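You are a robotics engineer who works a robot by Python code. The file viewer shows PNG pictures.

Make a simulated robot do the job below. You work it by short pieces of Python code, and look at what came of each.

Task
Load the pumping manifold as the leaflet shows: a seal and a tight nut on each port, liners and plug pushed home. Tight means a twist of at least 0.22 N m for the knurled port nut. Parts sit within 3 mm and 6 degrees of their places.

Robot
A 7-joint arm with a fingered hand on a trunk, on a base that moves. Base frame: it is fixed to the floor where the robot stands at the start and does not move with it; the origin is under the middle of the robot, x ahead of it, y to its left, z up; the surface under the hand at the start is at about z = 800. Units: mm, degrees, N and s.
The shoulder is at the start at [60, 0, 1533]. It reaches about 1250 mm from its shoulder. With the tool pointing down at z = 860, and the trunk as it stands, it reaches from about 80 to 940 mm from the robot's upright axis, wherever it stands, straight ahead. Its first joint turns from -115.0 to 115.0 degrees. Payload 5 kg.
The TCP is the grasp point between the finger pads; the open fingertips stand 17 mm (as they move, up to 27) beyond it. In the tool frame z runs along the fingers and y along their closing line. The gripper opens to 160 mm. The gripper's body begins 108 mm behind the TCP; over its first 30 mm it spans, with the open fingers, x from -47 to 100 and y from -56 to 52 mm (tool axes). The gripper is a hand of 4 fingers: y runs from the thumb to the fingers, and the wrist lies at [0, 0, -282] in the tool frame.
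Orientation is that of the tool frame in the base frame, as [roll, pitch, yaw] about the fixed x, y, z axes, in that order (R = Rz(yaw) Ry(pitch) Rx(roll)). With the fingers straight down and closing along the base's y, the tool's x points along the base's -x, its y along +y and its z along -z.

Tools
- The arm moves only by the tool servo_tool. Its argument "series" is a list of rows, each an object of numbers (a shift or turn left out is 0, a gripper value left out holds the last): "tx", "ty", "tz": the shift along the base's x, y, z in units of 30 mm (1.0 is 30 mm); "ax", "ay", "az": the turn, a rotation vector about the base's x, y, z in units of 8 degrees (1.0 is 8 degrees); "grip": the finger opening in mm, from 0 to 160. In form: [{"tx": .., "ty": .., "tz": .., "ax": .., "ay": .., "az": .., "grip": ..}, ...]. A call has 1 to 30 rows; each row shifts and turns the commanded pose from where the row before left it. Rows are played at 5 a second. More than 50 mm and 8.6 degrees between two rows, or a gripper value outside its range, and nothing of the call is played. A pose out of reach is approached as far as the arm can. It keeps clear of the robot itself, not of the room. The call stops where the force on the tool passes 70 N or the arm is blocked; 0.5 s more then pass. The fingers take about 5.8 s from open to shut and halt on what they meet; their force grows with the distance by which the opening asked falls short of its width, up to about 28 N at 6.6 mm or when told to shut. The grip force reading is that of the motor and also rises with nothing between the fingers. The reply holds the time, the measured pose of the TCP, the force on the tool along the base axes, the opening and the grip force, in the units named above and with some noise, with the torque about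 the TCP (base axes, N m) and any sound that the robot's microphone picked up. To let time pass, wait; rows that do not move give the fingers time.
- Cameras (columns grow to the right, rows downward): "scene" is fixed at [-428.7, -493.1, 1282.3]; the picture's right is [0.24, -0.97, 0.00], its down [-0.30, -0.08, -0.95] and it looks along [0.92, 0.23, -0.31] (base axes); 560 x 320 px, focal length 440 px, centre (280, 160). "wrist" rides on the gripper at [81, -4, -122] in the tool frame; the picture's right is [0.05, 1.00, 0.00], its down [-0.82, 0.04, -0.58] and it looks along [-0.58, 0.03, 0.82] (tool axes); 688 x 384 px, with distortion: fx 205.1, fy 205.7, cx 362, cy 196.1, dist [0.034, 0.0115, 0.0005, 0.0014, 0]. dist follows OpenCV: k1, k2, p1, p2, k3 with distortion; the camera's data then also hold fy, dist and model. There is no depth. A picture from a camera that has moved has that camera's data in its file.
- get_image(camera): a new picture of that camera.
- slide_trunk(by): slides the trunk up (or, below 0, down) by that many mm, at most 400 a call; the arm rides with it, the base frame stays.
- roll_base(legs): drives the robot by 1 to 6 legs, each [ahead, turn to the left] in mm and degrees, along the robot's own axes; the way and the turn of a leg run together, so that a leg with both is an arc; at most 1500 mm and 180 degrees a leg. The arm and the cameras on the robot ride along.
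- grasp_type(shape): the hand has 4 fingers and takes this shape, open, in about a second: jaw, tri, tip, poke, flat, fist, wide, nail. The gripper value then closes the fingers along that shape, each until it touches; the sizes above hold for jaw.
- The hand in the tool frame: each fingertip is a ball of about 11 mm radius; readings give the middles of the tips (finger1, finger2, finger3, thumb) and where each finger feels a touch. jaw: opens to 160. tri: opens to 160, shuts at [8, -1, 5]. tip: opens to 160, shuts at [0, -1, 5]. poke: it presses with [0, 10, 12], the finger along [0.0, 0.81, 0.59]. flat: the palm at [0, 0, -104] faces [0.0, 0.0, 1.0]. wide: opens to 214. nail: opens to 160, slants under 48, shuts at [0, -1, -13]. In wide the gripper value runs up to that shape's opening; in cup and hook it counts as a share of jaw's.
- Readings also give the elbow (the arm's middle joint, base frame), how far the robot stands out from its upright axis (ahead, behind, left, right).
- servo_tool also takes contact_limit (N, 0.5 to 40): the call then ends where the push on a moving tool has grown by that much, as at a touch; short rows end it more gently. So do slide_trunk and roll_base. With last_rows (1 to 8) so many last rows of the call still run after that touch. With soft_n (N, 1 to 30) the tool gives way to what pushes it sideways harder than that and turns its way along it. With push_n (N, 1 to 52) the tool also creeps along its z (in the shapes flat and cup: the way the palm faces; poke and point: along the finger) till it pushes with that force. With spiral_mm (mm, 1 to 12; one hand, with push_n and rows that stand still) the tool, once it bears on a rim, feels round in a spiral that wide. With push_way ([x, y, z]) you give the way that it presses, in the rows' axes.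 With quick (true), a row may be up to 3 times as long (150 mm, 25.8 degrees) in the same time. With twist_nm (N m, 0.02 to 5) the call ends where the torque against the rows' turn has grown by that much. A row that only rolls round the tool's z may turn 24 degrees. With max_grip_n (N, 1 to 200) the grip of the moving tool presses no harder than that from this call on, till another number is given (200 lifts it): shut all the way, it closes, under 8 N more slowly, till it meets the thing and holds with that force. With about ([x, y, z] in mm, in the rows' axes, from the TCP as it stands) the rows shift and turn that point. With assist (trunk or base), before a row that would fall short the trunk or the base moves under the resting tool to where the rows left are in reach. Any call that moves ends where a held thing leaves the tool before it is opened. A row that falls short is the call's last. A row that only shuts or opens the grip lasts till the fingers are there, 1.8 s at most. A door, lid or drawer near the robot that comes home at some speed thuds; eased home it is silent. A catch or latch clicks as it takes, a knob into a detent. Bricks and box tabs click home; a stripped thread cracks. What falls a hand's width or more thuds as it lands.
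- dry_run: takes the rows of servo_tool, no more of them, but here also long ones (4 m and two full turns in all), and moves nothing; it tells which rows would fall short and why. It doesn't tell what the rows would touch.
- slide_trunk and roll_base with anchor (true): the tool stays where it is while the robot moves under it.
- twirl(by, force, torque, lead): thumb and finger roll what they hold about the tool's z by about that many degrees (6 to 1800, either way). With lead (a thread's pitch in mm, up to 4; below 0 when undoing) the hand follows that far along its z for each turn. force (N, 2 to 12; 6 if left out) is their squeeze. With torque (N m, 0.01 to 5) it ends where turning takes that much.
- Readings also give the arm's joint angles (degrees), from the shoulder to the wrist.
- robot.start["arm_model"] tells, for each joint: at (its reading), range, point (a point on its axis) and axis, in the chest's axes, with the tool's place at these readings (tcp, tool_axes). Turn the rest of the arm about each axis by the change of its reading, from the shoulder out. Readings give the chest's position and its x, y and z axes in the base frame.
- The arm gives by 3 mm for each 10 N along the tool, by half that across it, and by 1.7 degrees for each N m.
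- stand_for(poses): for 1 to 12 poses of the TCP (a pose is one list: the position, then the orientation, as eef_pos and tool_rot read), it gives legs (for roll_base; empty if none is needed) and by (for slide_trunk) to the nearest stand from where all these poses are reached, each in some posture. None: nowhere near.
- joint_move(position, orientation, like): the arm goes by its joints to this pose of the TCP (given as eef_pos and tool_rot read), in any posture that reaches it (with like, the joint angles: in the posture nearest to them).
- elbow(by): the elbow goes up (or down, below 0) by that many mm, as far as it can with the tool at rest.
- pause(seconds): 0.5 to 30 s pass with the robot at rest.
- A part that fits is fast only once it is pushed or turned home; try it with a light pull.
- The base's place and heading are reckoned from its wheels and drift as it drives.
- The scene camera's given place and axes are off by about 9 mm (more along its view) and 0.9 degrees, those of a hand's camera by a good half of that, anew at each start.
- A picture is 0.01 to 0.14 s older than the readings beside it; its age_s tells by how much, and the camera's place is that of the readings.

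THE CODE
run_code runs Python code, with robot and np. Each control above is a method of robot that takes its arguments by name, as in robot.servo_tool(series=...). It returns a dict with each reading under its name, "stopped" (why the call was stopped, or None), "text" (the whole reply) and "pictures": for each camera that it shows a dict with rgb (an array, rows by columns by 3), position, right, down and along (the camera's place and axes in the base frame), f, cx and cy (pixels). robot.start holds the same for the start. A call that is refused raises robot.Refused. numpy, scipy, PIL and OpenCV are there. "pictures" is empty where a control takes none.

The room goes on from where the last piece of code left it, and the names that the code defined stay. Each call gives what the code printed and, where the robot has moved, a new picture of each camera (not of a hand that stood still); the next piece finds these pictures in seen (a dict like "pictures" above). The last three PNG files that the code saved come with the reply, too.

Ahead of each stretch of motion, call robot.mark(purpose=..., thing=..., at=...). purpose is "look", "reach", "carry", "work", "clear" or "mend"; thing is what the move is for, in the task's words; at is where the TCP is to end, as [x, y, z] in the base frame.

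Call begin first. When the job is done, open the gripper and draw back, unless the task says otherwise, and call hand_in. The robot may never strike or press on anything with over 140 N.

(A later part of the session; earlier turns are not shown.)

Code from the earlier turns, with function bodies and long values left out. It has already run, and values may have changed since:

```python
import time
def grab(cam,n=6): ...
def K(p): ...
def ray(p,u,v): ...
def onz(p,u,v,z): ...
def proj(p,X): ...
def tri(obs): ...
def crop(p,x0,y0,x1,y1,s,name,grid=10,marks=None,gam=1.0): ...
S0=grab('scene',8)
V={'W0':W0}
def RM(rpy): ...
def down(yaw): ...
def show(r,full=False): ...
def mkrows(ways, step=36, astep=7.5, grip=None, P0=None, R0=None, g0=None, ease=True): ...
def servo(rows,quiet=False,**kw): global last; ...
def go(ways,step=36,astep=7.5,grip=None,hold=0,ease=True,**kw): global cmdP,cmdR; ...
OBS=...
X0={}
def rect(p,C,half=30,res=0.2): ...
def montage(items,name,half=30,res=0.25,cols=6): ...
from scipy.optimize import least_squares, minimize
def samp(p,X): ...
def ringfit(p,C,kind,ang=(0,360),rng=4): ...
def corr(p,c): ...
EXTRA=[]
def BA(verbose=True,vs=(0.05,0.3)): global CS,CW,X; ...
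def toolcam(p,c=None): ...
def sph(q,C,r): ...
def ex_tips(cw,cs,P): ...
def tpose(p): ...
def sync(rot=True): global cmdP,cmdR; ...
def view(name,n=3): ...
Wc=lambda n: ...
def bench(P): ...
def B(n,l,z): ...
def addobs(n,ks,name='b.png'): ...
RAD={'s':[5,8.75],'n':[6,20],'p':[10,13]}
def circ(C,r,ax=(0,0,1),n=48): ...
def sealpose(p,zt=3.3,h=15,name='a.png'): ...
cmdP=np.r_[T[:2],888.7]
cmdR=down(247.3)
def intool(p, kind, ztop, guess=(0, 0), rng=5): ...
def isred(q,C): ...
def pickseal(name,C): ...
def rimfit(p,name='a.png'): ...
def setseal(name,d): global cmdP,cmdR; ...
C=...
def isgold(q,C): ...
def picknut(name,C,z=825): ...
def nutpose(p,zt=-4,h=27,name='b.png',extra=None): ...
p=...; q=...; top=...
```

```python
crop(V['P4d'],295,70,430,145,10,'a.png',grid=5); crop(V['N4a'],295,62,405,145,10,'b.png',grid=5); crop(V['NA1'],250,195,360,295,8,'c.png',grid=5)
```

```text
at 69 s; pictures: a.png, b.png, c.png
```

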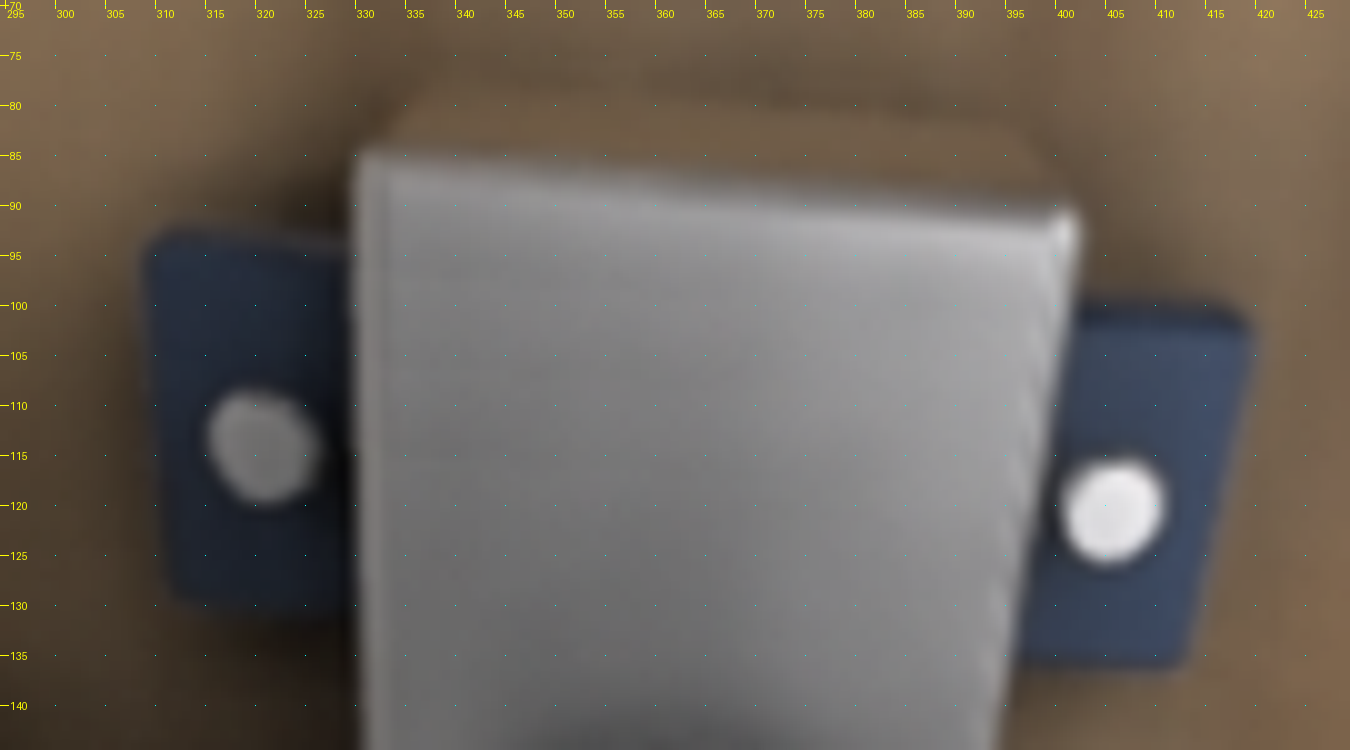

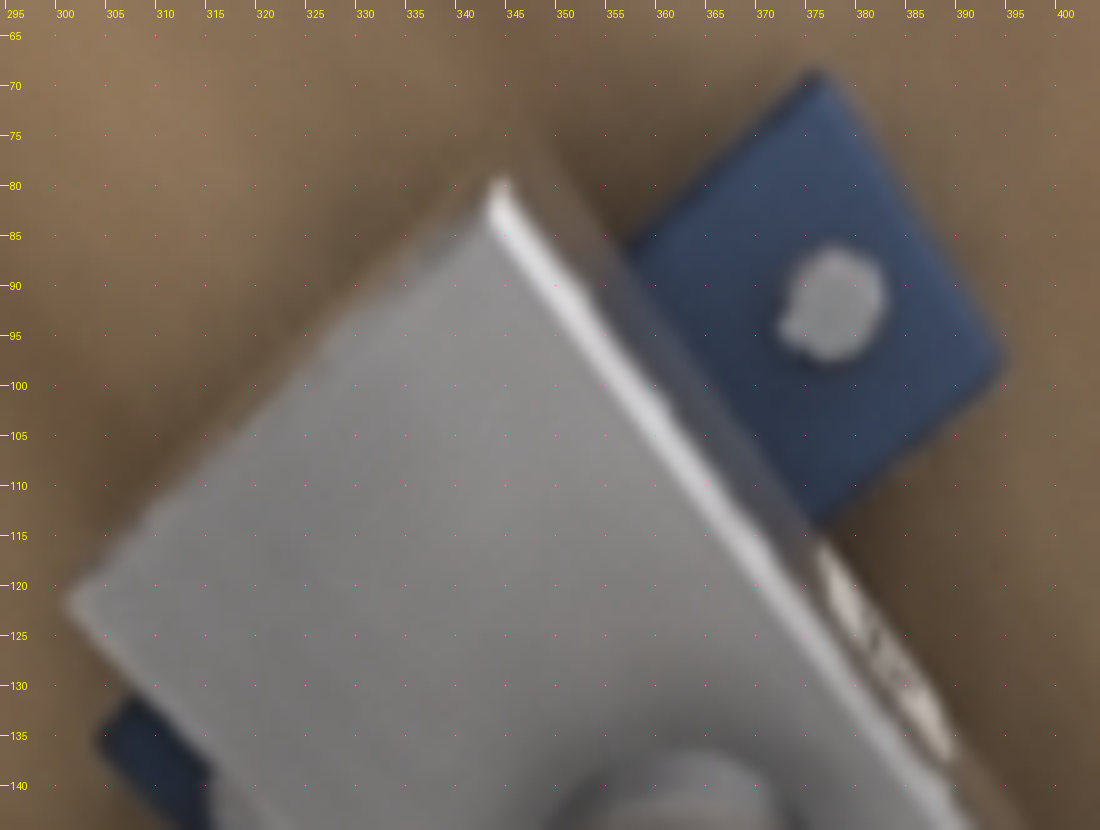

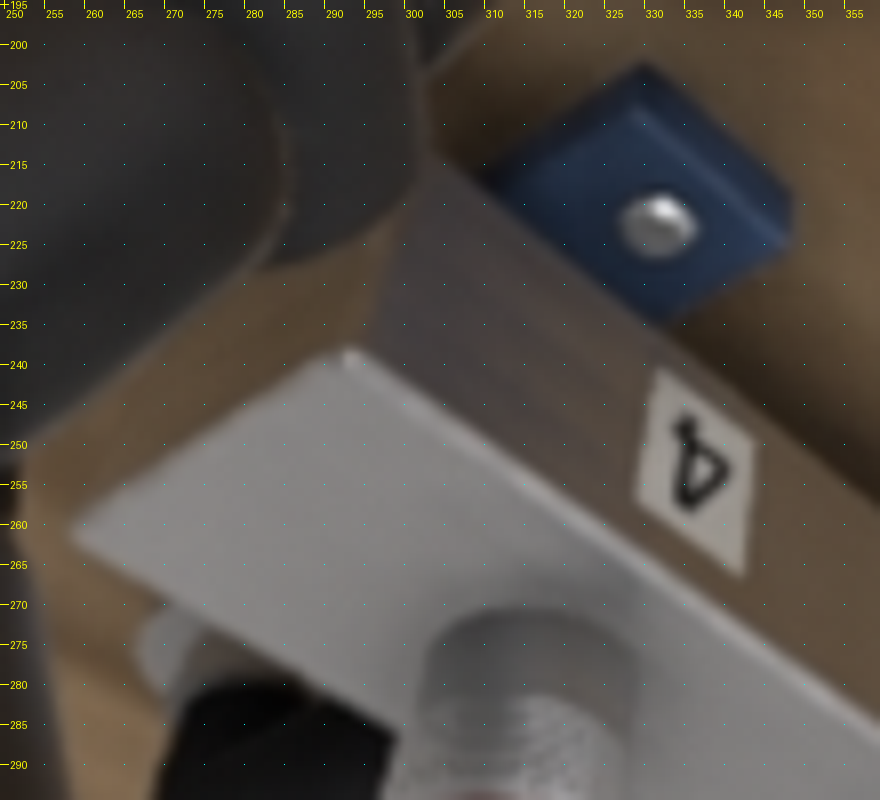

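```python
for i in range(1,5):
    X0['q%d'%i]=X['q%d'%i]=X['p%d'%i]+[0,0,9]; OBS['q%d'%i]={}
RAD['q']=RAD['s']
it=[]
def addq(n,ks):
    q=corr(V[n],CW)
    for k in ks:
        C=ringfit(q,X[k],{'q':'s','m':'n'}.get(k[0],k[0])); OBS[k][n]=tuple(proj(q,C)[0]); it.append((k+n,q,C,RAD[k[0]]))
for n,ks in {'P1d':['q1','p2','nC','sC'],'P1e':['q1','p2','nC','sC'],'P2d':['q2','q1','p3'],'P3d':['q3','q2','p4'],'P4d':['q4','q3','nA'],'N4a':['q3'],'NA1':['nA'],'NA2':['nA'],'C1':['nC','sC'],'A1':['nA','sA']}.items(): addq(n,ks)
montage(it,'a.png',half=25,res=0.25,cols=7)
OBS['foot'].update({'P4d':(405.8,120.6),'N4a':(377.8,92),'NA1':(331.9,222.6)})
OBS['footb']={'P4d':(320.7,114.2),'N4a':(320,141.5)}; X0['footb']=B(40,-295,813)
OBS['cf']={'P4d':(402.3,90.3),'N4a':(344.6,78.8),'NA1':(293.3,237.8)}; X0['cf']=B(-25,-320,850)
OBS['cb']={'P4d':(330,84.3),'N4a':(300.7,121.6),'NA1':(257.7,261)}; X0['cb']=B(25,-320,850)
OBS['p4']['P4d']=tuple(proj(toolcam(V['P4d']),[onz(toolcam(V['P4d']),361.3,160.9,17)-[10,0,0]])[0])
def ex_q(cw,cs,P):
    z=np.array([P['q%d'%i][2] for i in range(1,5)])
    return np.concatenate([(P['q%d'%i]-P['p%d'%i])[:2]/.3 for i in range(1,5)]+[(z-z.mean())/.1,[(P['footb'][2]-P['foot'][2])/.1,(P['cf'][2]-P['cb'][2])/.1]])
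EXTRA[:]=[ex_tips,ex_q]
t=time.time(); BA(True,vs=(0.06,0.7)); print(time.time()-t)
def locate(p,obs):
    # true TCP pose from landmarks {name:uv}, with the readings as a prior
    def cam(d):
        q=dict(corr(p,CW)); q['position']=q['position']+d; return q
    def res(d): return np.r_[((proj(cam(d),[X[k] for k in obs])-np.array(list(obs.values())))/.35).ravel(),d/.8,(p['P']+d-p['eef'])/.8]
    s=least_squares(res,np.zeros(3)); print('locate',s.x,'res',s.fun[:-6]*.35); return p['P']+s.x
P=locate(V['N4a'],{k:o['N4a'] for k,o in OBS.items() if 'N4a' in o}); print(P,'nut-port',P+V['N4a']['R'].apply(top)-X['p4'])
```

```text
CW [ 0.34  0.08 -0.69  0.91  2.02  4.62 -0.58 -0.94  0.21] sd [0.1  0.06 0.06 0.5  0.6  0.8  0.31 0.42 0.18] CS [ 0.11  0.62 -0.33  4.04 11.94  5.88] cost 85.44867784096964
A1 [-0.    0.    0.01  0.05  0.05  0.31] {'sA': (-0.0, 0.1), 'nA': (0.0, -0.1)}
C1 [-0.01 -0.01  0.01 -0.14  0.3   0.01] {'sC': (-0.1, 0.2), 'nC': (0.0, -0.1)}
N4a [-0.02  0.    0.01  0.23  0.71  1.07] {'foot': (0.3, -0.0), 'q3': (-0.1, -0.2), 'footb': (-0.0, 0.1), 'cf': (0.0, 0.5), 'cb': (-0.2, -0.3)}
NA1 [ 0.02  0.    0.02  0.12 -0.66  0.21] {'nA': (0.1, 0.2), 'foot': (0.1, -0.1), 'cf': (-0.2, -0.2), 'cb': (-0.0, -0.1)}
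NA2 [-0.01  0.    0.    0.15  0.29  0.01] {'nA': (0.0, 0.0)}
P1a [ 0.01  0.   -0.03 -0.3  -0.19  0.69] {'sC': (0.2, -0.1), 'nB': (-0.1, -0.0), 'nC': (0.1, -0.4), 'p1': (-0.7, 0.2), 'p2': (0.2, 0.1)}
P1d [-0.02 -0.03  0.02 -0.2   0.77 -1.26] {'sC': (-0.1, 0.0), 'nC': (-0.2, 0.2), 'p2': (0.0, -0.2), 'q1': (0.1, 0.2)}
P1e [-0.01  0.01  0.01  0.54  0.33 -1.73] {'sC': (-0.1, 0.1), 'nC': (0.1, 0.1), 'p2': (-0.1, -0.2), 'q1': (0.2, 0.2)}
P2d [ 0.03 -0.   -0.01 -0.52 -0.5  -0.9 ] {'p3': (-0.0, -0.1), 'q1': (0.1, -0.3), 'q2': (-0.1, 0.4)}
P3d [ 0.05  0.01 -0.02 -0.08 -0.85 -0.21] {'p4': (-0.2, -0.1), 'q2': (0.0, -0.8), 'q3': (0.2, 0.8)}
P4d [0.01 0.01 0.   1.13 0.16 1.01] {'nA': (-0.2, -0.1), 'p4': (0.7, 0.1), 'foot': (0.0, -0.2), 'q3': (-0.3, -0.1), 'q4': (-0.2, 0.1), 'footb': (0.1, -0.1), 'cf': (0.3, -0.1), 'cb': (-0.1, 0.3)}
W0 [-0.07  0.04 -0.01 -0.19  0.16 -0.18] {'sA': (-0.5, -0.0), 'sC': (0.2, -0.1), 'nB': (0.1, 0.5), 'screw1': (-0.3, -0.4), 'foot': (-0.1, 1.0), 'plug': (0.1, 0.2), 'short': (-0.0, -0.4), 'tall1': (0.2, 0.1), 'tall2': (-0.0, -0.0), 'screw2': (0.2, -0.2)}
W1 [ 0.02 -0.04 -0.04  0.13  0.03 -0.26] {'sA': (0.1, -0.2), 'sB': (-0.0, -0.1), 'sC': (-0.3, -0.0), 'nA': (0.0, -0.1), 'nB': (0.0, -0.2), 'nC': (0.3, 0.2), 'p1': (-0.3, 0.3), 'p3': (0.2, 0.0), 'p4': (0.2, 0.1), 'screw1': (0.2, -0.2), 'foot': (-0.1, 0.2), 'leafc': (-0.2, -0.1), 'plug': (-0.3, 0.1), 'short': (0.1, 0.2), 'foot1': (0.2, -0.2)}
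W2 [-0.03 -0.05 -0.03 -0.93  0.43  0.24] {'sA': (0.0, -0.2), 'sB': (-0.0, -0.0), 'sC': (-0.1, -0.2), 'sD': (-0.1, 0.0), 'nA': (-0.5, 0.1), 'nB': (-0.1, -0.0), 'nC': (-0.0, 0.3), 'nD': (-0.1, 0.1), 'p1': (0.1, -0.0), 'p2': (0.3, 0.1), 'screw1': (0.1, 0.1), 'foot': (0.3, 0.0), 'leafc': (0.0, -0.1)}
W3 [ 0.02  0.05  0.04  0.99 -0.16  0.52] {'sC': (0.0, -0.0), 'sD': (0.1, 0.2), 'nB': (-0.1, -0.1), 'p2': (-0.1, -0.1), 'p3': (0.1, -0.0), 'leafc': (0.1, -0.0)}
W4 [ 0.02 -0.01 -0.   -0.36 -0.81 -0.1 ] {'sD': (-0.1, -0.1)}
S {'sA': (0.2, -0.3), 'sB': (0.0, -0.3), 'sC': (0.2, -0.1), 'sD': (-0.2, 0.1), 'nA': (-0.0, 0.5), 'nB': (-0.0, 0.4), 'nC': (-0.0, 0.3), 'nD': (-0.1, -0.1), 'p1': (-0.1, 0.3), 'p2': (0.1, 0.2), 'p3': (-0.2, 0.2), 'p4': (-0.3, -0.0), 'screw1': (0.0, -0.2), 'foot': (0.2, 0.0), 'leafc': (-0.0, -0.8), 'plug': (-0.3, 0.5), 'short': (-0.1, -0.2), 'tall1': (0.2, 0.1), 'tall2': (0.0, 0.1), 'screw2': (0.2, -0.6), 'foot1': (0.5, -0.1)}
sA [ 294.91 -321.56  815.19]
sB [ 432.31 -267.01  815.17]
sC [507.22   8.35 815.18]
sD [553.74 217.52 815.19]
nA [ 409.54 -370.24  828.07]
nB [ 470.72 -135.42  828.07]
nC [556.74 -52.63 828.05]
nD [820.38 -29.41 828.06]
p1 [ 640.42 -105.01  872.41]
p2 [ 605.53 -187.79  872.41]
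p3 [ 570.62 -270.6   872.4 ]
p4 [ 535.72 -353.42  872.39]
screw1 [ 264.76 -425.68  810.75]
foot [ 489.43 -361.3   812.47]
leafc [534.23  71.45 804.73]
plug [ 283.39 -457.9   882.53]
short [ 363.9  -496.38  968.45]
tall1 [ 445.62 -533.08 1028.52]
tall2 [ 528.49 -567.83 1028.53]
screw2 [ 551.57 -598.99  810.72]
foot1 [623.42 -43.41 812.46]
q1 [ 640.93 -105.5   881.87]
q2 [ 605.41 -187.85  881.88]
q3 [ 570.53 -271.03  881.85]
q4 [ 535.39 -353.42  881.86]
footb [ 561.99 -392.11  812.47]
cf [ 491.09 -393.56  847.42]
cb [ 538.27 -413.53  847.42]
4.778358221054077
locate [ 0.95  0.82 -0.47] res [ 0.33  0.03 -0.1  -0.13 -0.03  0.16 -0.02  0.52 -0.18 -0.29]
[ 535.93 -354.99  912.88] nut-port [ 0.4  -0.37 44.49]
at 69 s; pictures: a.png
```

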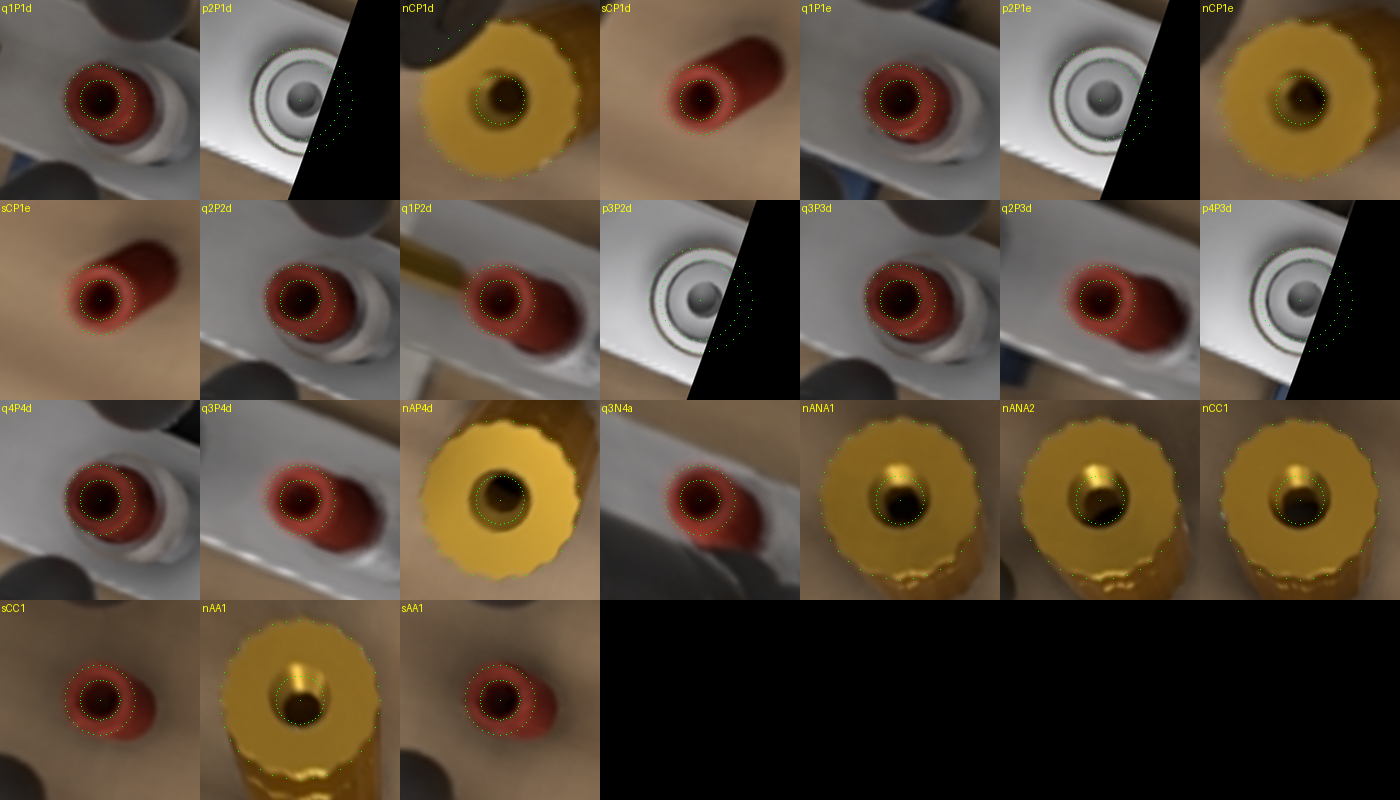

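```python
def setnut(name,d):
    global cmdP,cmdR
    R0=cmdR; T=cmdP+np.r_[d[:2],0]
    r=go([(np.r_[T[:2],T[2]-6],None),(np.r_[T[:2],880],None)],step=3.5,contact_limit=3.5,ease=False)
    cmdP=np.r_[T[:2],r['eef_pos'][2]]; cmdR=R0
    p=view(name); top=nutpose(p,zt=-3.2,name='b.png'); s=grab('scene',4); u,v=proj(corr(S0,CS),cmdP)[0].astype(int); crop(s,u-30,v-25,u+30,v+25,12,'a.png'); return top
top=setnut('N4b',[-0.3,0.3])
```

```text
t 71.3 pos [534.3, -354.1, 890.8] rot [179.8, 0.0, -154.9] F [-1.1, 0.0, -1.2] T [0.03, 0.02, -0.03] gap 34.6 gf 8.0 stop stopped in row 9: the force on the tool changed by as much as was asked; the commanded pose now lies on the row's line, as far along as the tool got
    touch : [None, [-1.4, 20.1, 6.8], None, [0.0, -18.9, 3.7]]
    joints allow a turn about the tool's z of : [30.0, -360.0]
    stopped in row 9 : the force on the tool changed by as much as was asked; the commanded pose now lies on the row's line, as far along as the tool got
N4b tcp [ 535.43 -355.93  890.74] [ 179.92    0.03 -154.9 ] err [ 1.36 -1.23 -0.06] [0.08 0.01 0.1 ]
nut top [-0.94  1.1  -3.2 ]
at 71 s; pictures: scene, wrist, b.png, a.png
```

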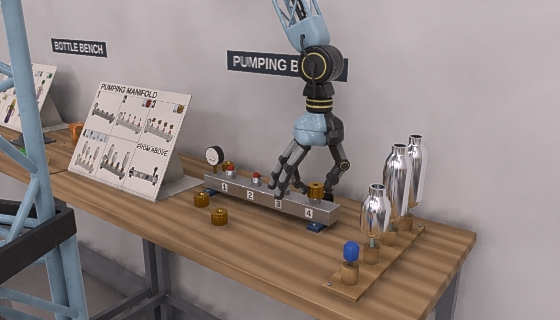

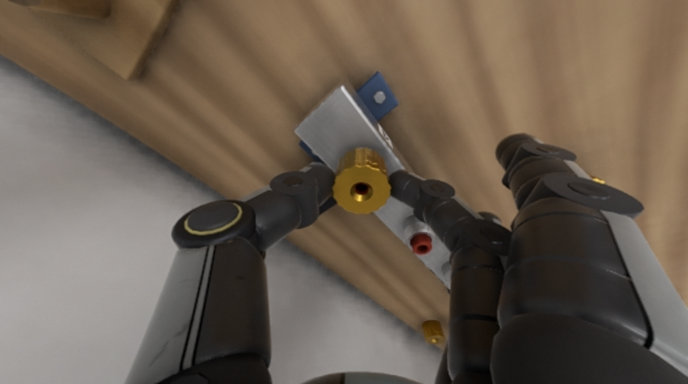

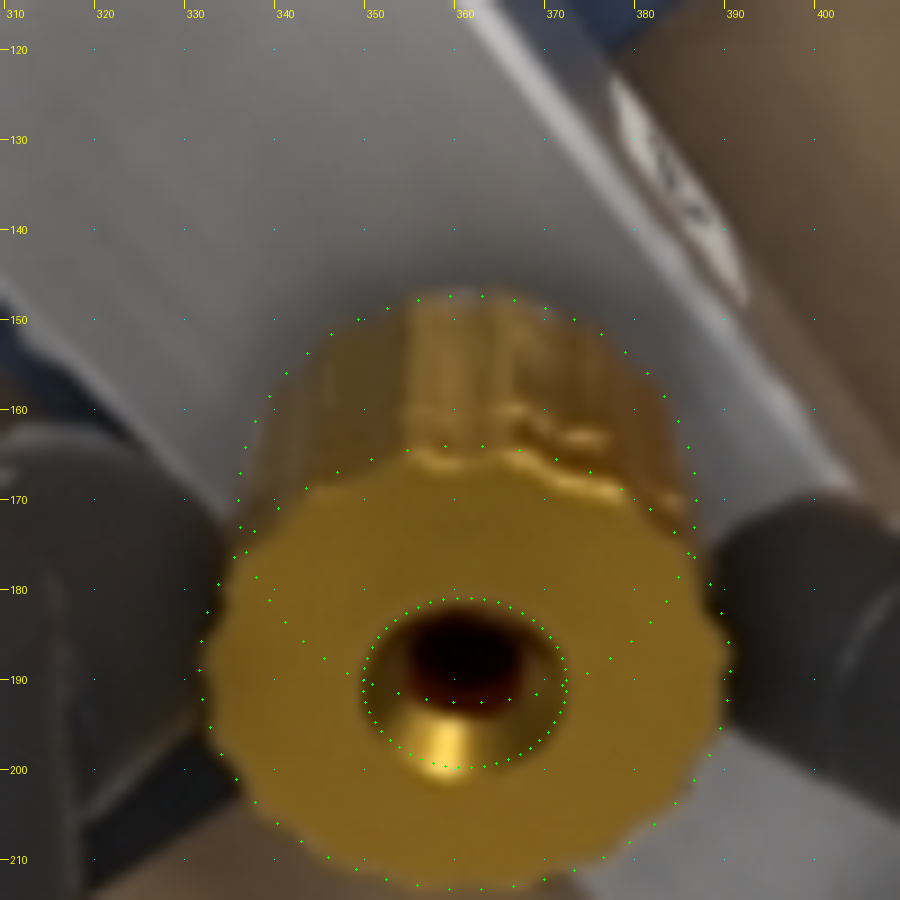

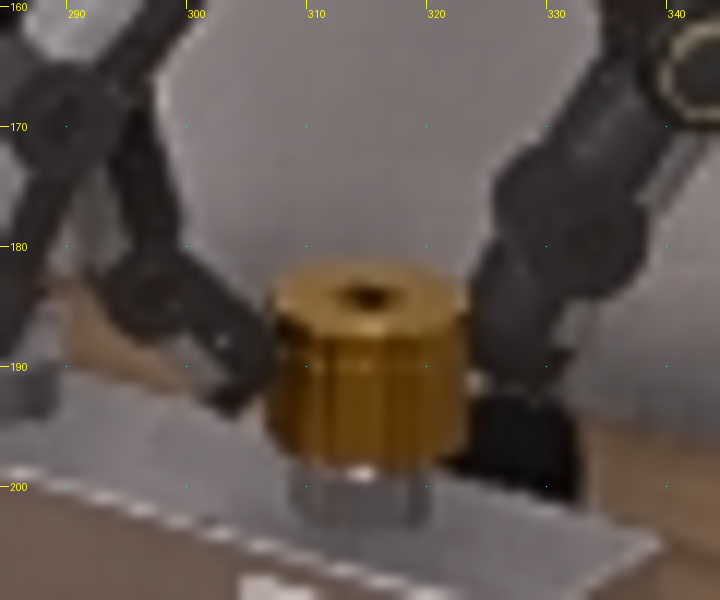

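```python
robot.mark(purpose='work',thing='port nut',at=[535,-354,887])
r=last=robot.twirl(by=720,force=10,torque=0.3,lead=2); print(r['text'])
p=view('N4c'); top=nutpose(p,zt=-3.2,name='b.png'); s=grab('scene',4); crop(s,284,160,344,210,12,'a.png')
```

```text
t: 116.4
eef_pos: [535.9, -354.4, 886.1]
tool_rot: [-179.9, 0.4, -155.8]
force: [-0.4, 0.5, -0.6]
mean force: [-0.54, 0.2, -0.37]
ft_torque: [-0.01, 0.02, -0.04]
finger_gap: 46.2
grasp_force: 0.1
shape: tip
fingertips: [[30.6, 122.9, -13.8], [-0.7, 33.5, 6.9], [-29.8, 122.4, -13.1], [-0.2, -36.0, 3.5]]
joint angles: [18.4, 78.5, -21.7, 98.1, 80.2, 21.8, 143.5]
elbow: [527.1, -171.7, 1591.3]
trunk travel left (down, up): [-888.0, 102.0]
robot x, y, heading: [1.9, 3.3, 0.0]
stands out: [627.0, 310.0, 350.0, 439.0]
chest position: [0.3, 1.5, 1532.1]
chest axes: [[1.0, 0.0, -0.0001], [0.0, 1.0, 0.0001], [0.0001, -0.0001, 1.0]]
fingers rolled: 720.0
strokes: 5
N4c tcp [ 536.04 -354.22  885.76] [ 179.95    0.32 -155.84] err [ 1.97  0.49 -5.04] [ 0.18 -0.27 -0.84]
nut top [-1.16  0.75 -3.2 ]
at 116 s; pictures: scene, wrist, b.png, a.png
```

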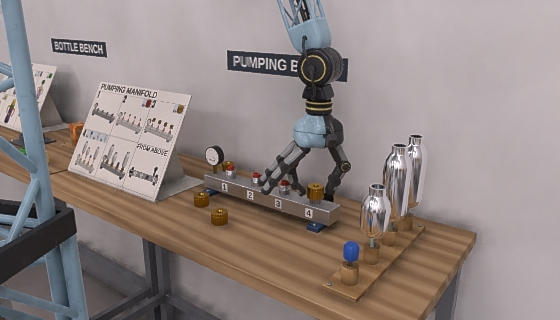

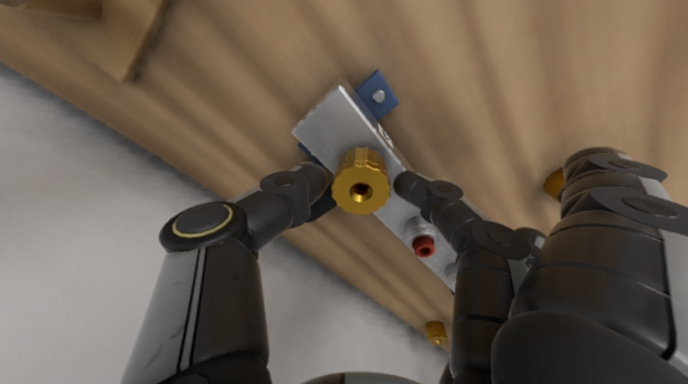

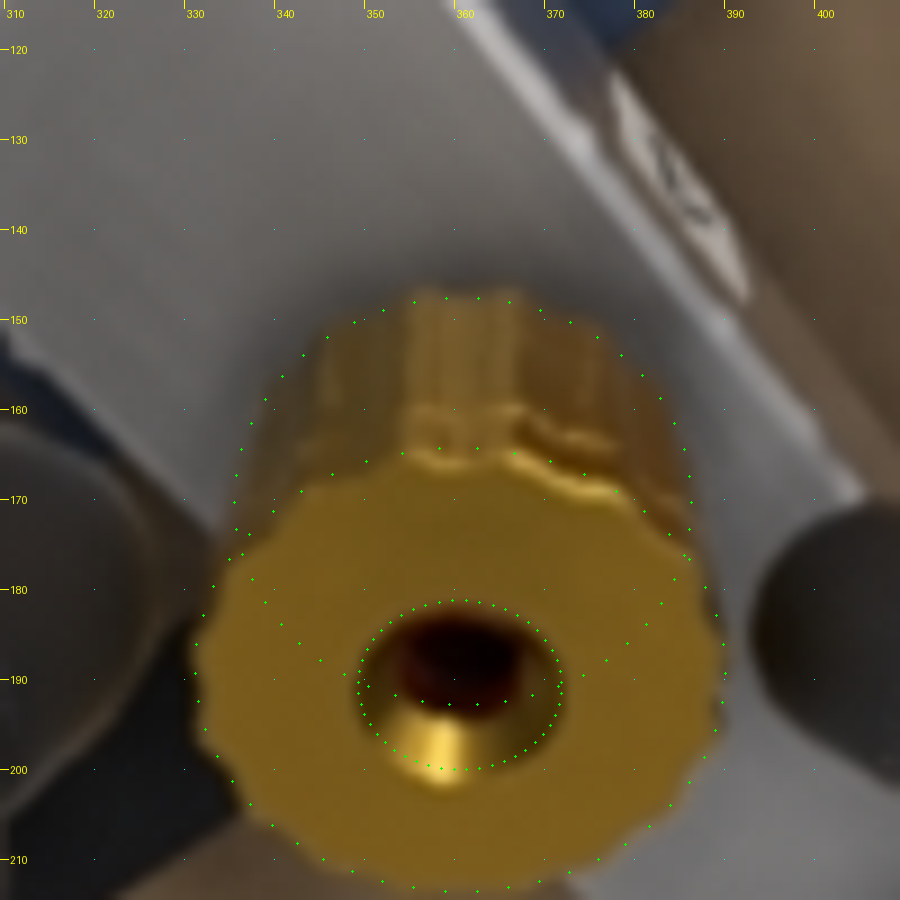

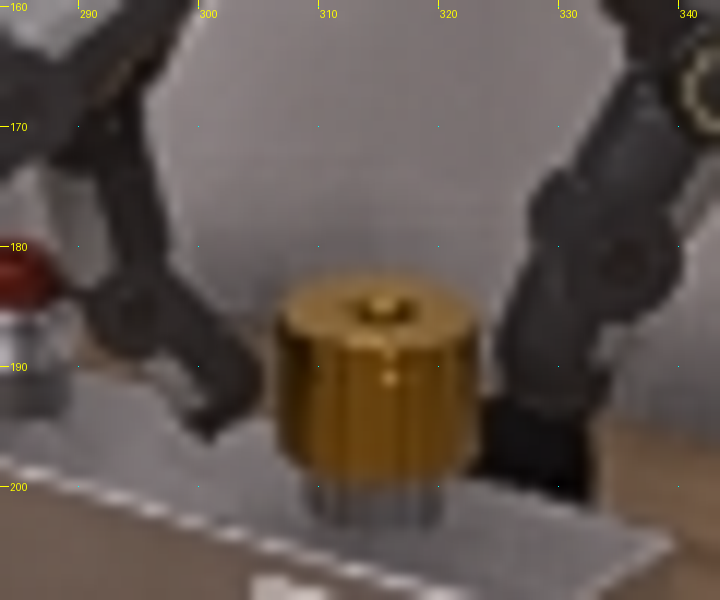

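```python
def yawof(R): return R.as_euler('xyz',degrees=True)[2]%360
def rollrows(deg,step=22,dz=0,ease=True):
    # deg>0: clockwise from above
    n=int(np.ceil(abs(deg)/step)); w=np.ones(n)
    if ease and n>1: w=np.r_[.5,np.ones(n-1),.5]
    w=w/w.sum(); return [dict(az=float(-deg*x/8),**({'tz':float(dz*x/30)} if dz else {})) for x in w]
cmdP=np.array([535.9,-354.3,885.9]); cmdR=RM([180.02,0.35,-155.8])
rows,P1,R1=mkrows([([535.8,-353.7,885.6],down(209))],ease=False)
rows+=rollrows(-166)
d=robot.dry_run(series=rows); print(d['text'])
r=servo(rows); cmdP=P1; YAW=375; cmdR=down(YAW); print(r['joint angles'])
p=view('N4d'); top=nutpose(p,zt=-3.5,name='b.png'); s=grab('scene',4); crop(s,200,120,450,290,6,'a.png')
```

```text
every row is in reach
fingertips at the last pose, as now bent (base frame): [[595.0, -464.0, 900.0], [544.0, -386.0, 879.0], [538.0, -480.0, 899.0], [525.0, -318.0, 881.0]]
t 118.9 pos [534.9, -353.3, 884.7] rot [179.6, 0.0, 15.2] F [-0.3, -0.3, 0.5] T [0.01, -0.02, -0.01] gap 46.2 gf 0.1 stop None
    joints allow a turn about the tool's z of : [200.0, -270.0]
[34.8, 75.1, -2.1, 98.2, 16.4, 6.6, 23.2]
N4d tcp [ 535.85 -352.85  884.74] [179.57  -0.14  15.08] err [ 0.05  0.85 -0.86] [-0.38 -0.24  0.08]
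nut top [-1.33  0.15 -3.5 ]
at 119 s; pictures: scene, wrist, b.png, a.png
```

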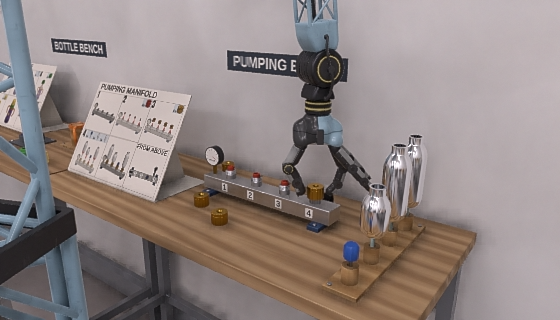

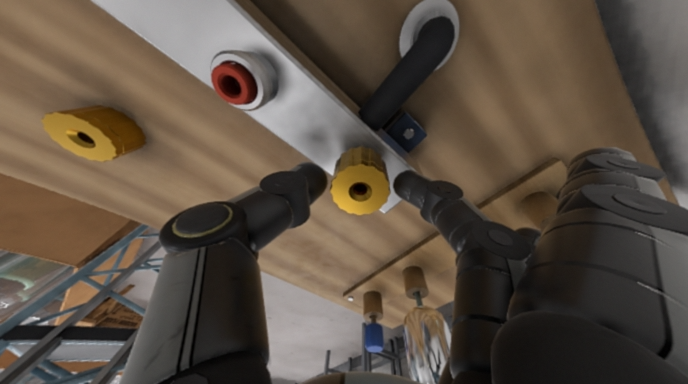

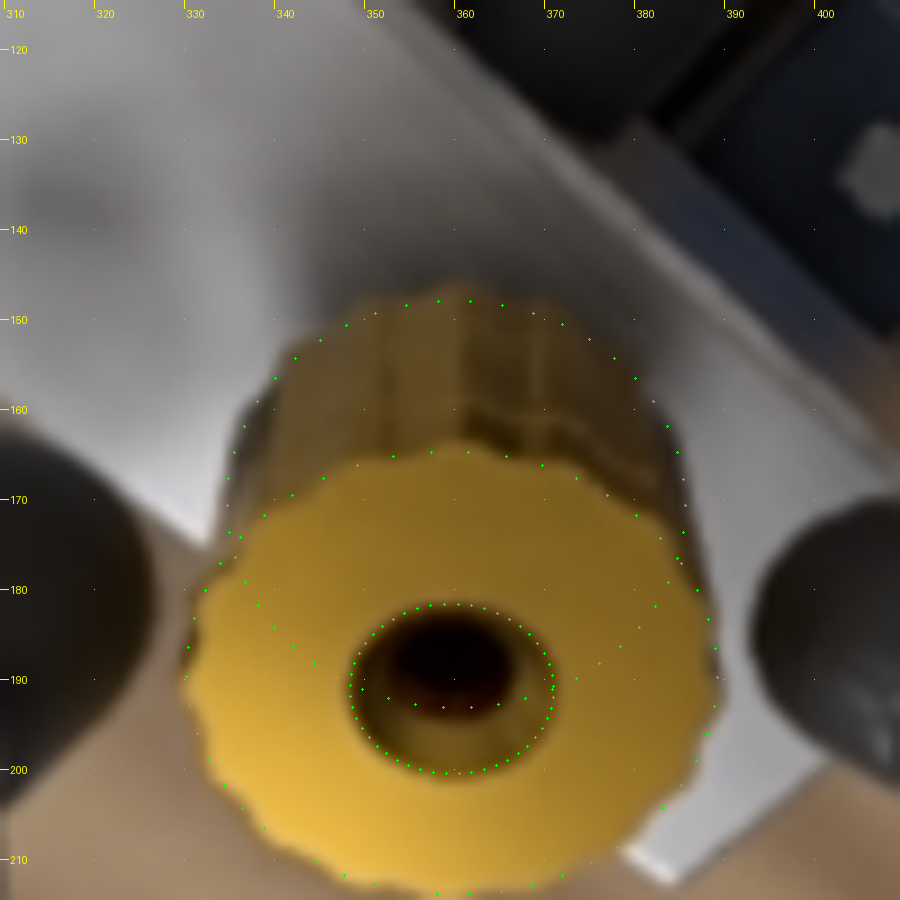

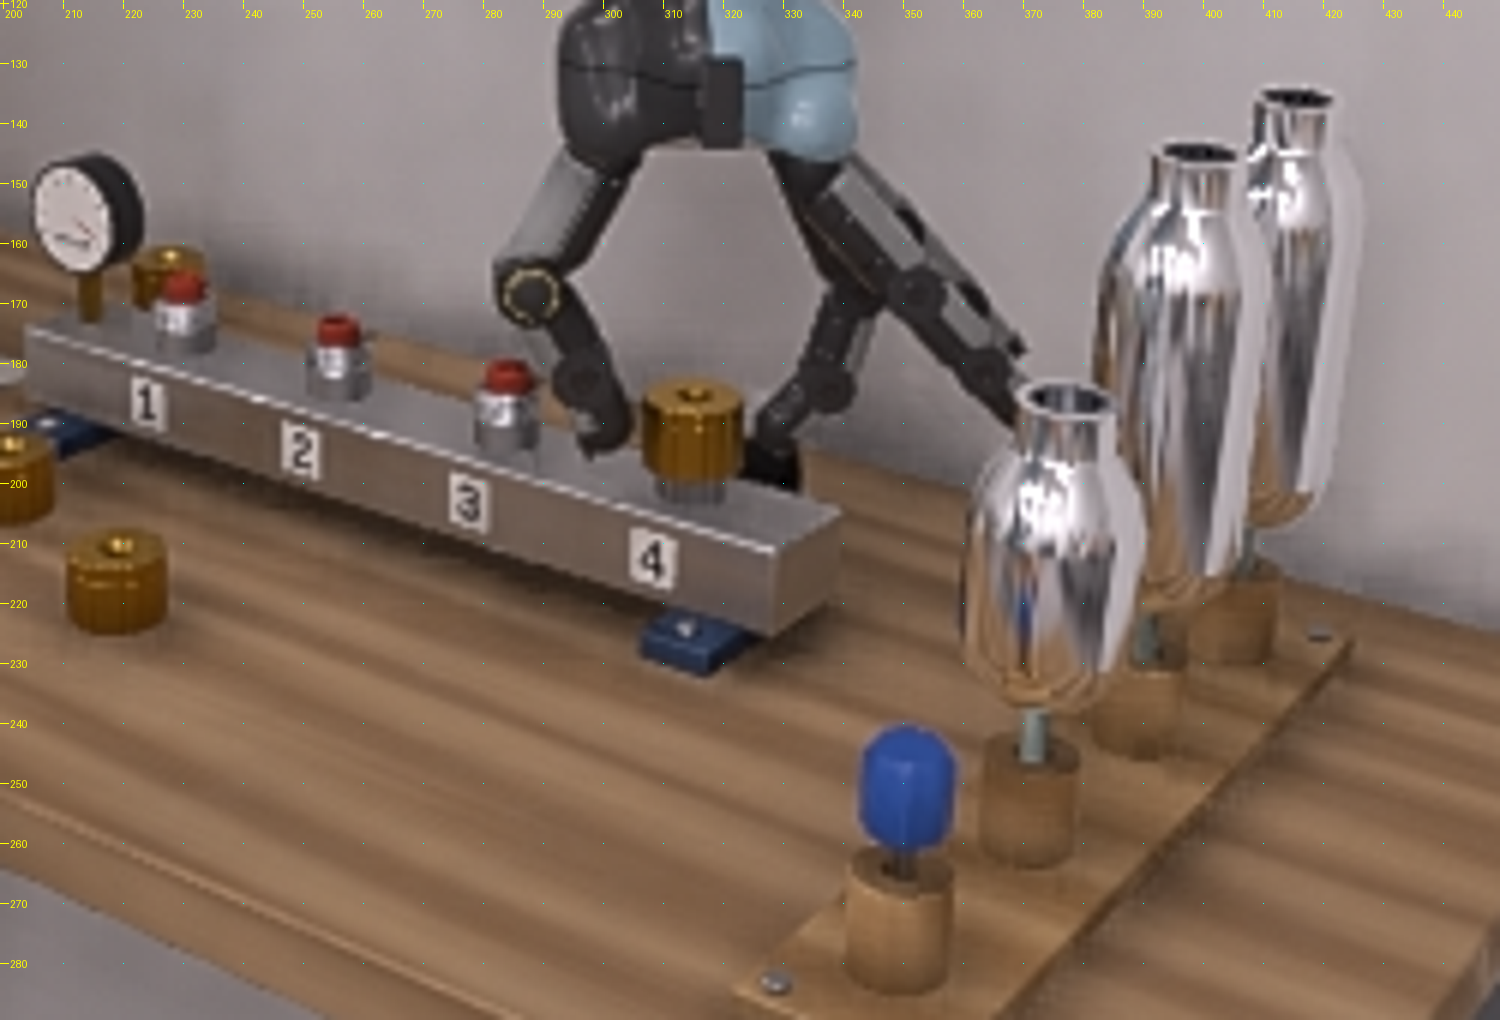

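```python
r=servo([dict(grip=30)],max_grip_n=15); print(r['fingertips'])
p=view('N4e'); top=nutpose(p,zt=-4.5,name='a.png')
r=servo(rollrows(170,step=10,dz=-0.7),twist_nm=0.3); print(r['fingertips'])
p=view('N4f'); top=nutpose(p,zt=-4.5,name='b.png')
```

```text
t 120.2 pos [534.7, -353.2, 884.2] rot [179.7, 0.0, 14.7] F [-0.5, 0.9, -0.7] T [-0.02, -0.01, 0.0] gap 35.4 gf 14.9 stop None
    mean force : [-0.5, 0.12, 0.17]
    touch : [None, [0.2, 20.1, 6.1], None, [-0.4, -19.7, 4.2]]
    joints allow a turn about the tool's z of : [200.0, -270.0]
[[29.8, 110.4, -4.4], [0.0, 27.3, 5.1], [-29.9, 110.4, -1.8], [-0.1, -30.0, 4.1]]
N4e tcp [ 535.08 -353.68  884.05] [179.65  -0.12  14.62] err [-0.72  0.02 -1.55] [-0.31 -0.21 -0.38]
nut top [-0.79  0.37 -4.5 ]
t 124.2 pos [534.8, -353.2, 883.8] rot [179.9, 0.1, -155.2] F [2.9, -0.7, 0.6] T [0.01, 0.02, 0.02] gap 33.9 gf 15.3 stop None
    touch : [None, [0.8, 20.4, 6.4], None, [-0.1, -20.2, 3.9]]
    joints allow a turn about the tool's z of : [30.0, -360.0]
[[30.6, 96.2, 3.8], [0.2, 26.5, 5.8], [-30.2, 95.2, 5.7], [-0.1, -30.0, 4.1]]
N4f tcp [ 536.5  -354.46  883.97] [ 179.87    0.04 -155.33] err [ 0.7  -0.76 -1.63] [  -0.01    0.21 -170.33]
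nut top [-0.33  0.11 -4.5 ]
at 124 s; pictures: scene, wrist, a.png, b.png
```

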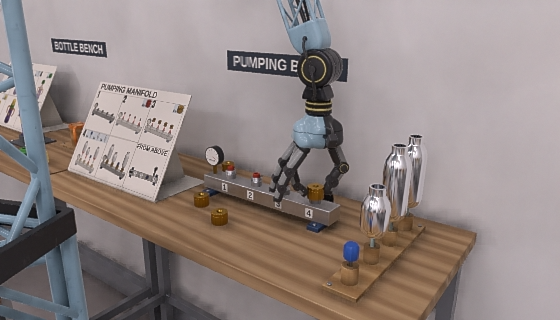

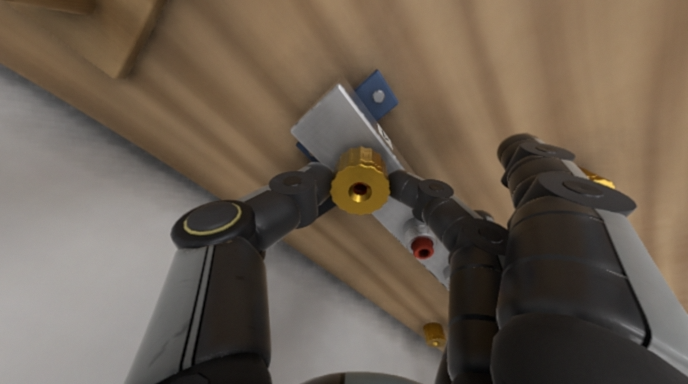

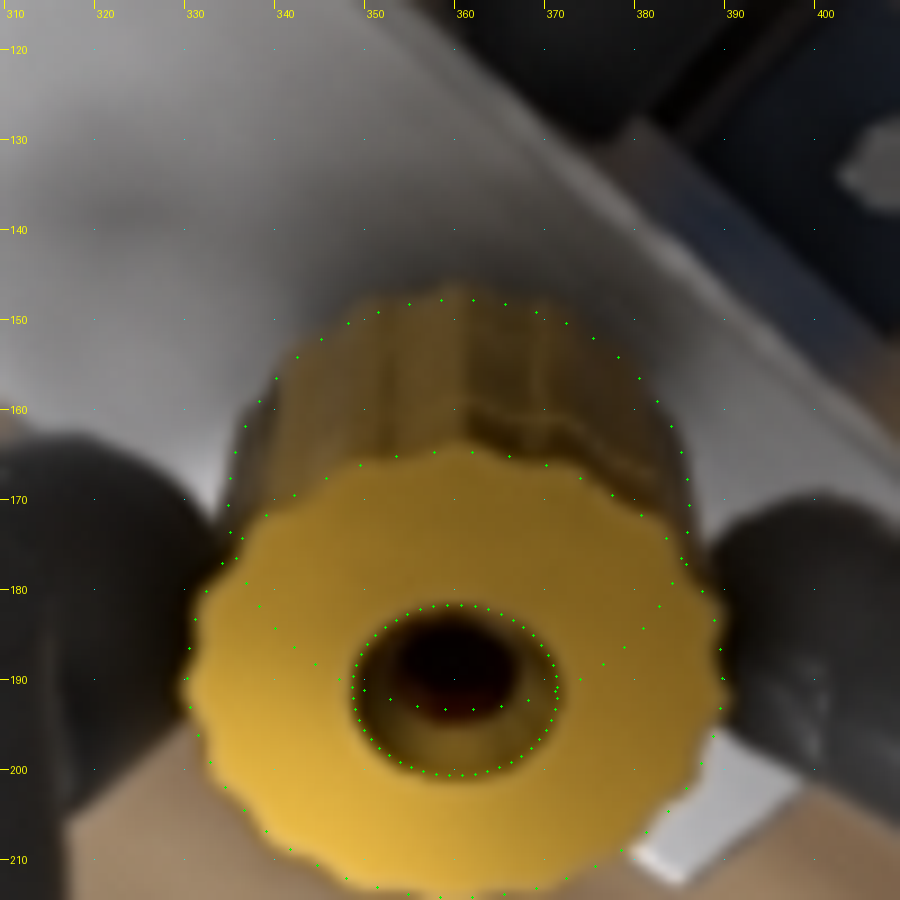

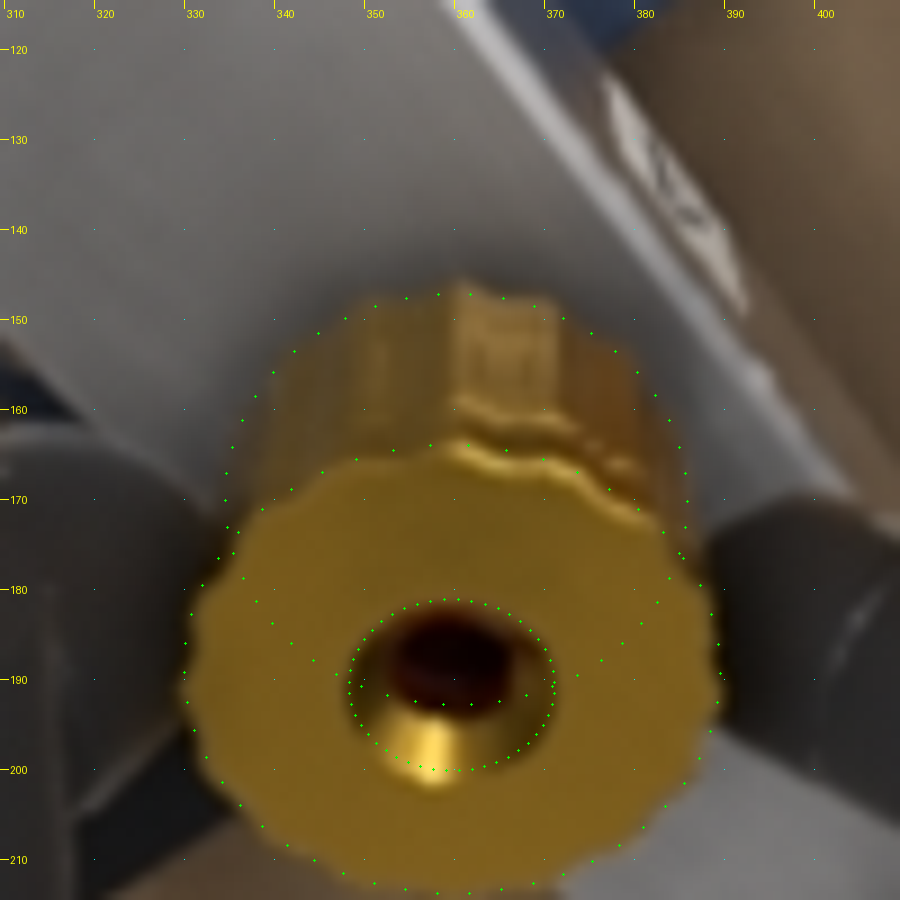

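```python
SC=corr(S0,CS)
def nutz(s,k,z0=890):
    # top silhouette edge and bottom edge of the nut in the scene picture
    q=corr(s,CS); c=X[k].copy(); d=(c-q['position']); d[2]=0; d/=np.linalg.norm(d); e=np.array([-d[1],d[0],0])
    th=np.radians(np.linspace(-35,35,15)); out=[]
    zs=np.arange(z0-8,z0+8,.1)
    g=lambda P:(samp(q,P)@np.array([1,0,-1.])/samp(q,P).sum(-1)).mean()
    b=lambda P:(samp(q,P)@np.array([0,1,1.])).mean()
    F=lambda z:np.r_[c[:2],z]+19.5*(np.outer(np.cos(th),-d)+np.outer(np.sin(th),e))
    sb=[g(F(z-27+2))-g(F(z-27-2)) for z in zs]; st=[b(F(z+2))-b(F(z-2)) for z in zs]
    def cen(v): v=np.array(v); w=np.clip(v-0.6*v.max(),0,None); return round(float((zs*w).sum()/w.sum()),2)
    return cen(st),cen(sb)
print(nutz(s,'p4')); s=grab('scene',4); print(nutz(s,'p4'))
def nutscale(p):
    q=toolcam(p); th=np.radians(np.r_[np.linspace(110,250,120)]); E=np.stack([np.cos(th),np.sin(th),0*th],-1)
    return ringfit(q,np.array([0,0,-4.]),'n')
def blob(p,uv,rad=8,f=lambda c:c[...,0]):
    u,v=np.round(uv).astype(int); a=f(p['rgb'][v-rad:v+rad+1,u-rad:u+rad+1]); yy,xx=np.mgrid[-rad:rad+1,-rad:rad+1]; m=(xx**2+yy**2<=rad**2)
    lo,hi=np.percentile(a[m],15),np.percentile(a[m],80); w=np.clip((a-lo)/(hi-lo)*1.6-.3,0,1)*m
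    return (u+(xx*w).sum()/w.sum(),v+(yy*w).sum()/w.sum())
for n in ['N4b','N4c','N4f']:
    p=V[n]; q=corr(p,CW)
    obs={'foot':blob(p,blob(p,proj(q,X['foot'])[0])),'q3':proj(q,ringfit(q,X['q3'],'s'))[0]}
    P=locate(p,obs); q['position']=q['position']+P-p['P']
    uv=proj(toolcam(p),nutscale(p))[0]; o,d=ray(q,*uv); t=((X['p4']-o)[:2]@d[:2])/(d[:2]@d[:2]); print(n,P,'nut top on axis',o+t*d)
```

```text
(889.28, 889.2)
(888.75, 888.43)
locate [-0.22  0.91 -0.6 ] res [ 0.02  0.27 -0.08 -0.32]
N4b [ 535.21 -355.03  890.15] nut top on axis [ 535.79 -353.56  893.01]
locate [ 0.03 -0.1  -0.57] res [-0.01  0.23 -0.   -0.37]
N4c [ 536.08 -354.32  885.19] nut top on axis [ 535.82 -353.63  889.93]
locate [-0.36  1.08 -0.59] res [-0.16  0.42  0.22 -0.37]
N4f [ 536.15 -353.38  883.38] nut top on axis [ 535.75 -353.5   888.95]
at 124 s; pictures: none, as the robot has not moved
```

```python
YAW=205
def stroke(hi,lo,step=12,tw=0.3,gn=15):
    global YAW
    servo([dict(grip=47)],quiet=True)
    servo(rollrows(YAW-hi),quiet=True); YAW=hi
    r=servo([dict(grip=30)],max_grip_n=gn,quiet=True); y0=r['tool_rot'][2]; t0=r['ft_torque'][2]
    r=servo(rollrows(hi-lo,step=step,dz=-(hi-lo)/360*1.5),twist_nm=tw)
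    turned=(y0-r['tool_rot'][2]+20)%360-20
    YAW=lo if not r['stopped'] else hi-turned
    print('turned',turned,'t0',t0,r['fingertips']); return r,turned
r,tn=stroke(385,200)
p=view('N4g'); top=nutpose(p,zt=-4.5,name='b.png')
```

```text
t 133.3 pos [535.4, -353.3, 883.4] rot [179.6, 0.0, -160.0] F [1.3, 2.2, 0.0] T [0.03, -0.03, 0.04] gap 35.3 gf 15.4 stop None
    touch : [None, [2.1, 20.1, 6.1], None, [-1.0, -19.9, 3.5]]
    joints allow a turn about the tool's z of : [20.0, -360.0]
turned 184.8 t0 -0.04 [[29.6, 95.7, 4.3], [-0.7, 27.6, 5.6], [-30.4, 105.1, 1.6], [-0.3, -29.9, 4.8]]
N4g tcp [ 536.61 -354.51  883.81] [ 179.6    -0.09 -160.23] err [ 0.81 -0.81 -1.79] [  -0.31    0.54 -175.23]
nut top [-0.27  0.13 -4.5 ]
at 133 s; pictures: scene, wrist, b.png
```

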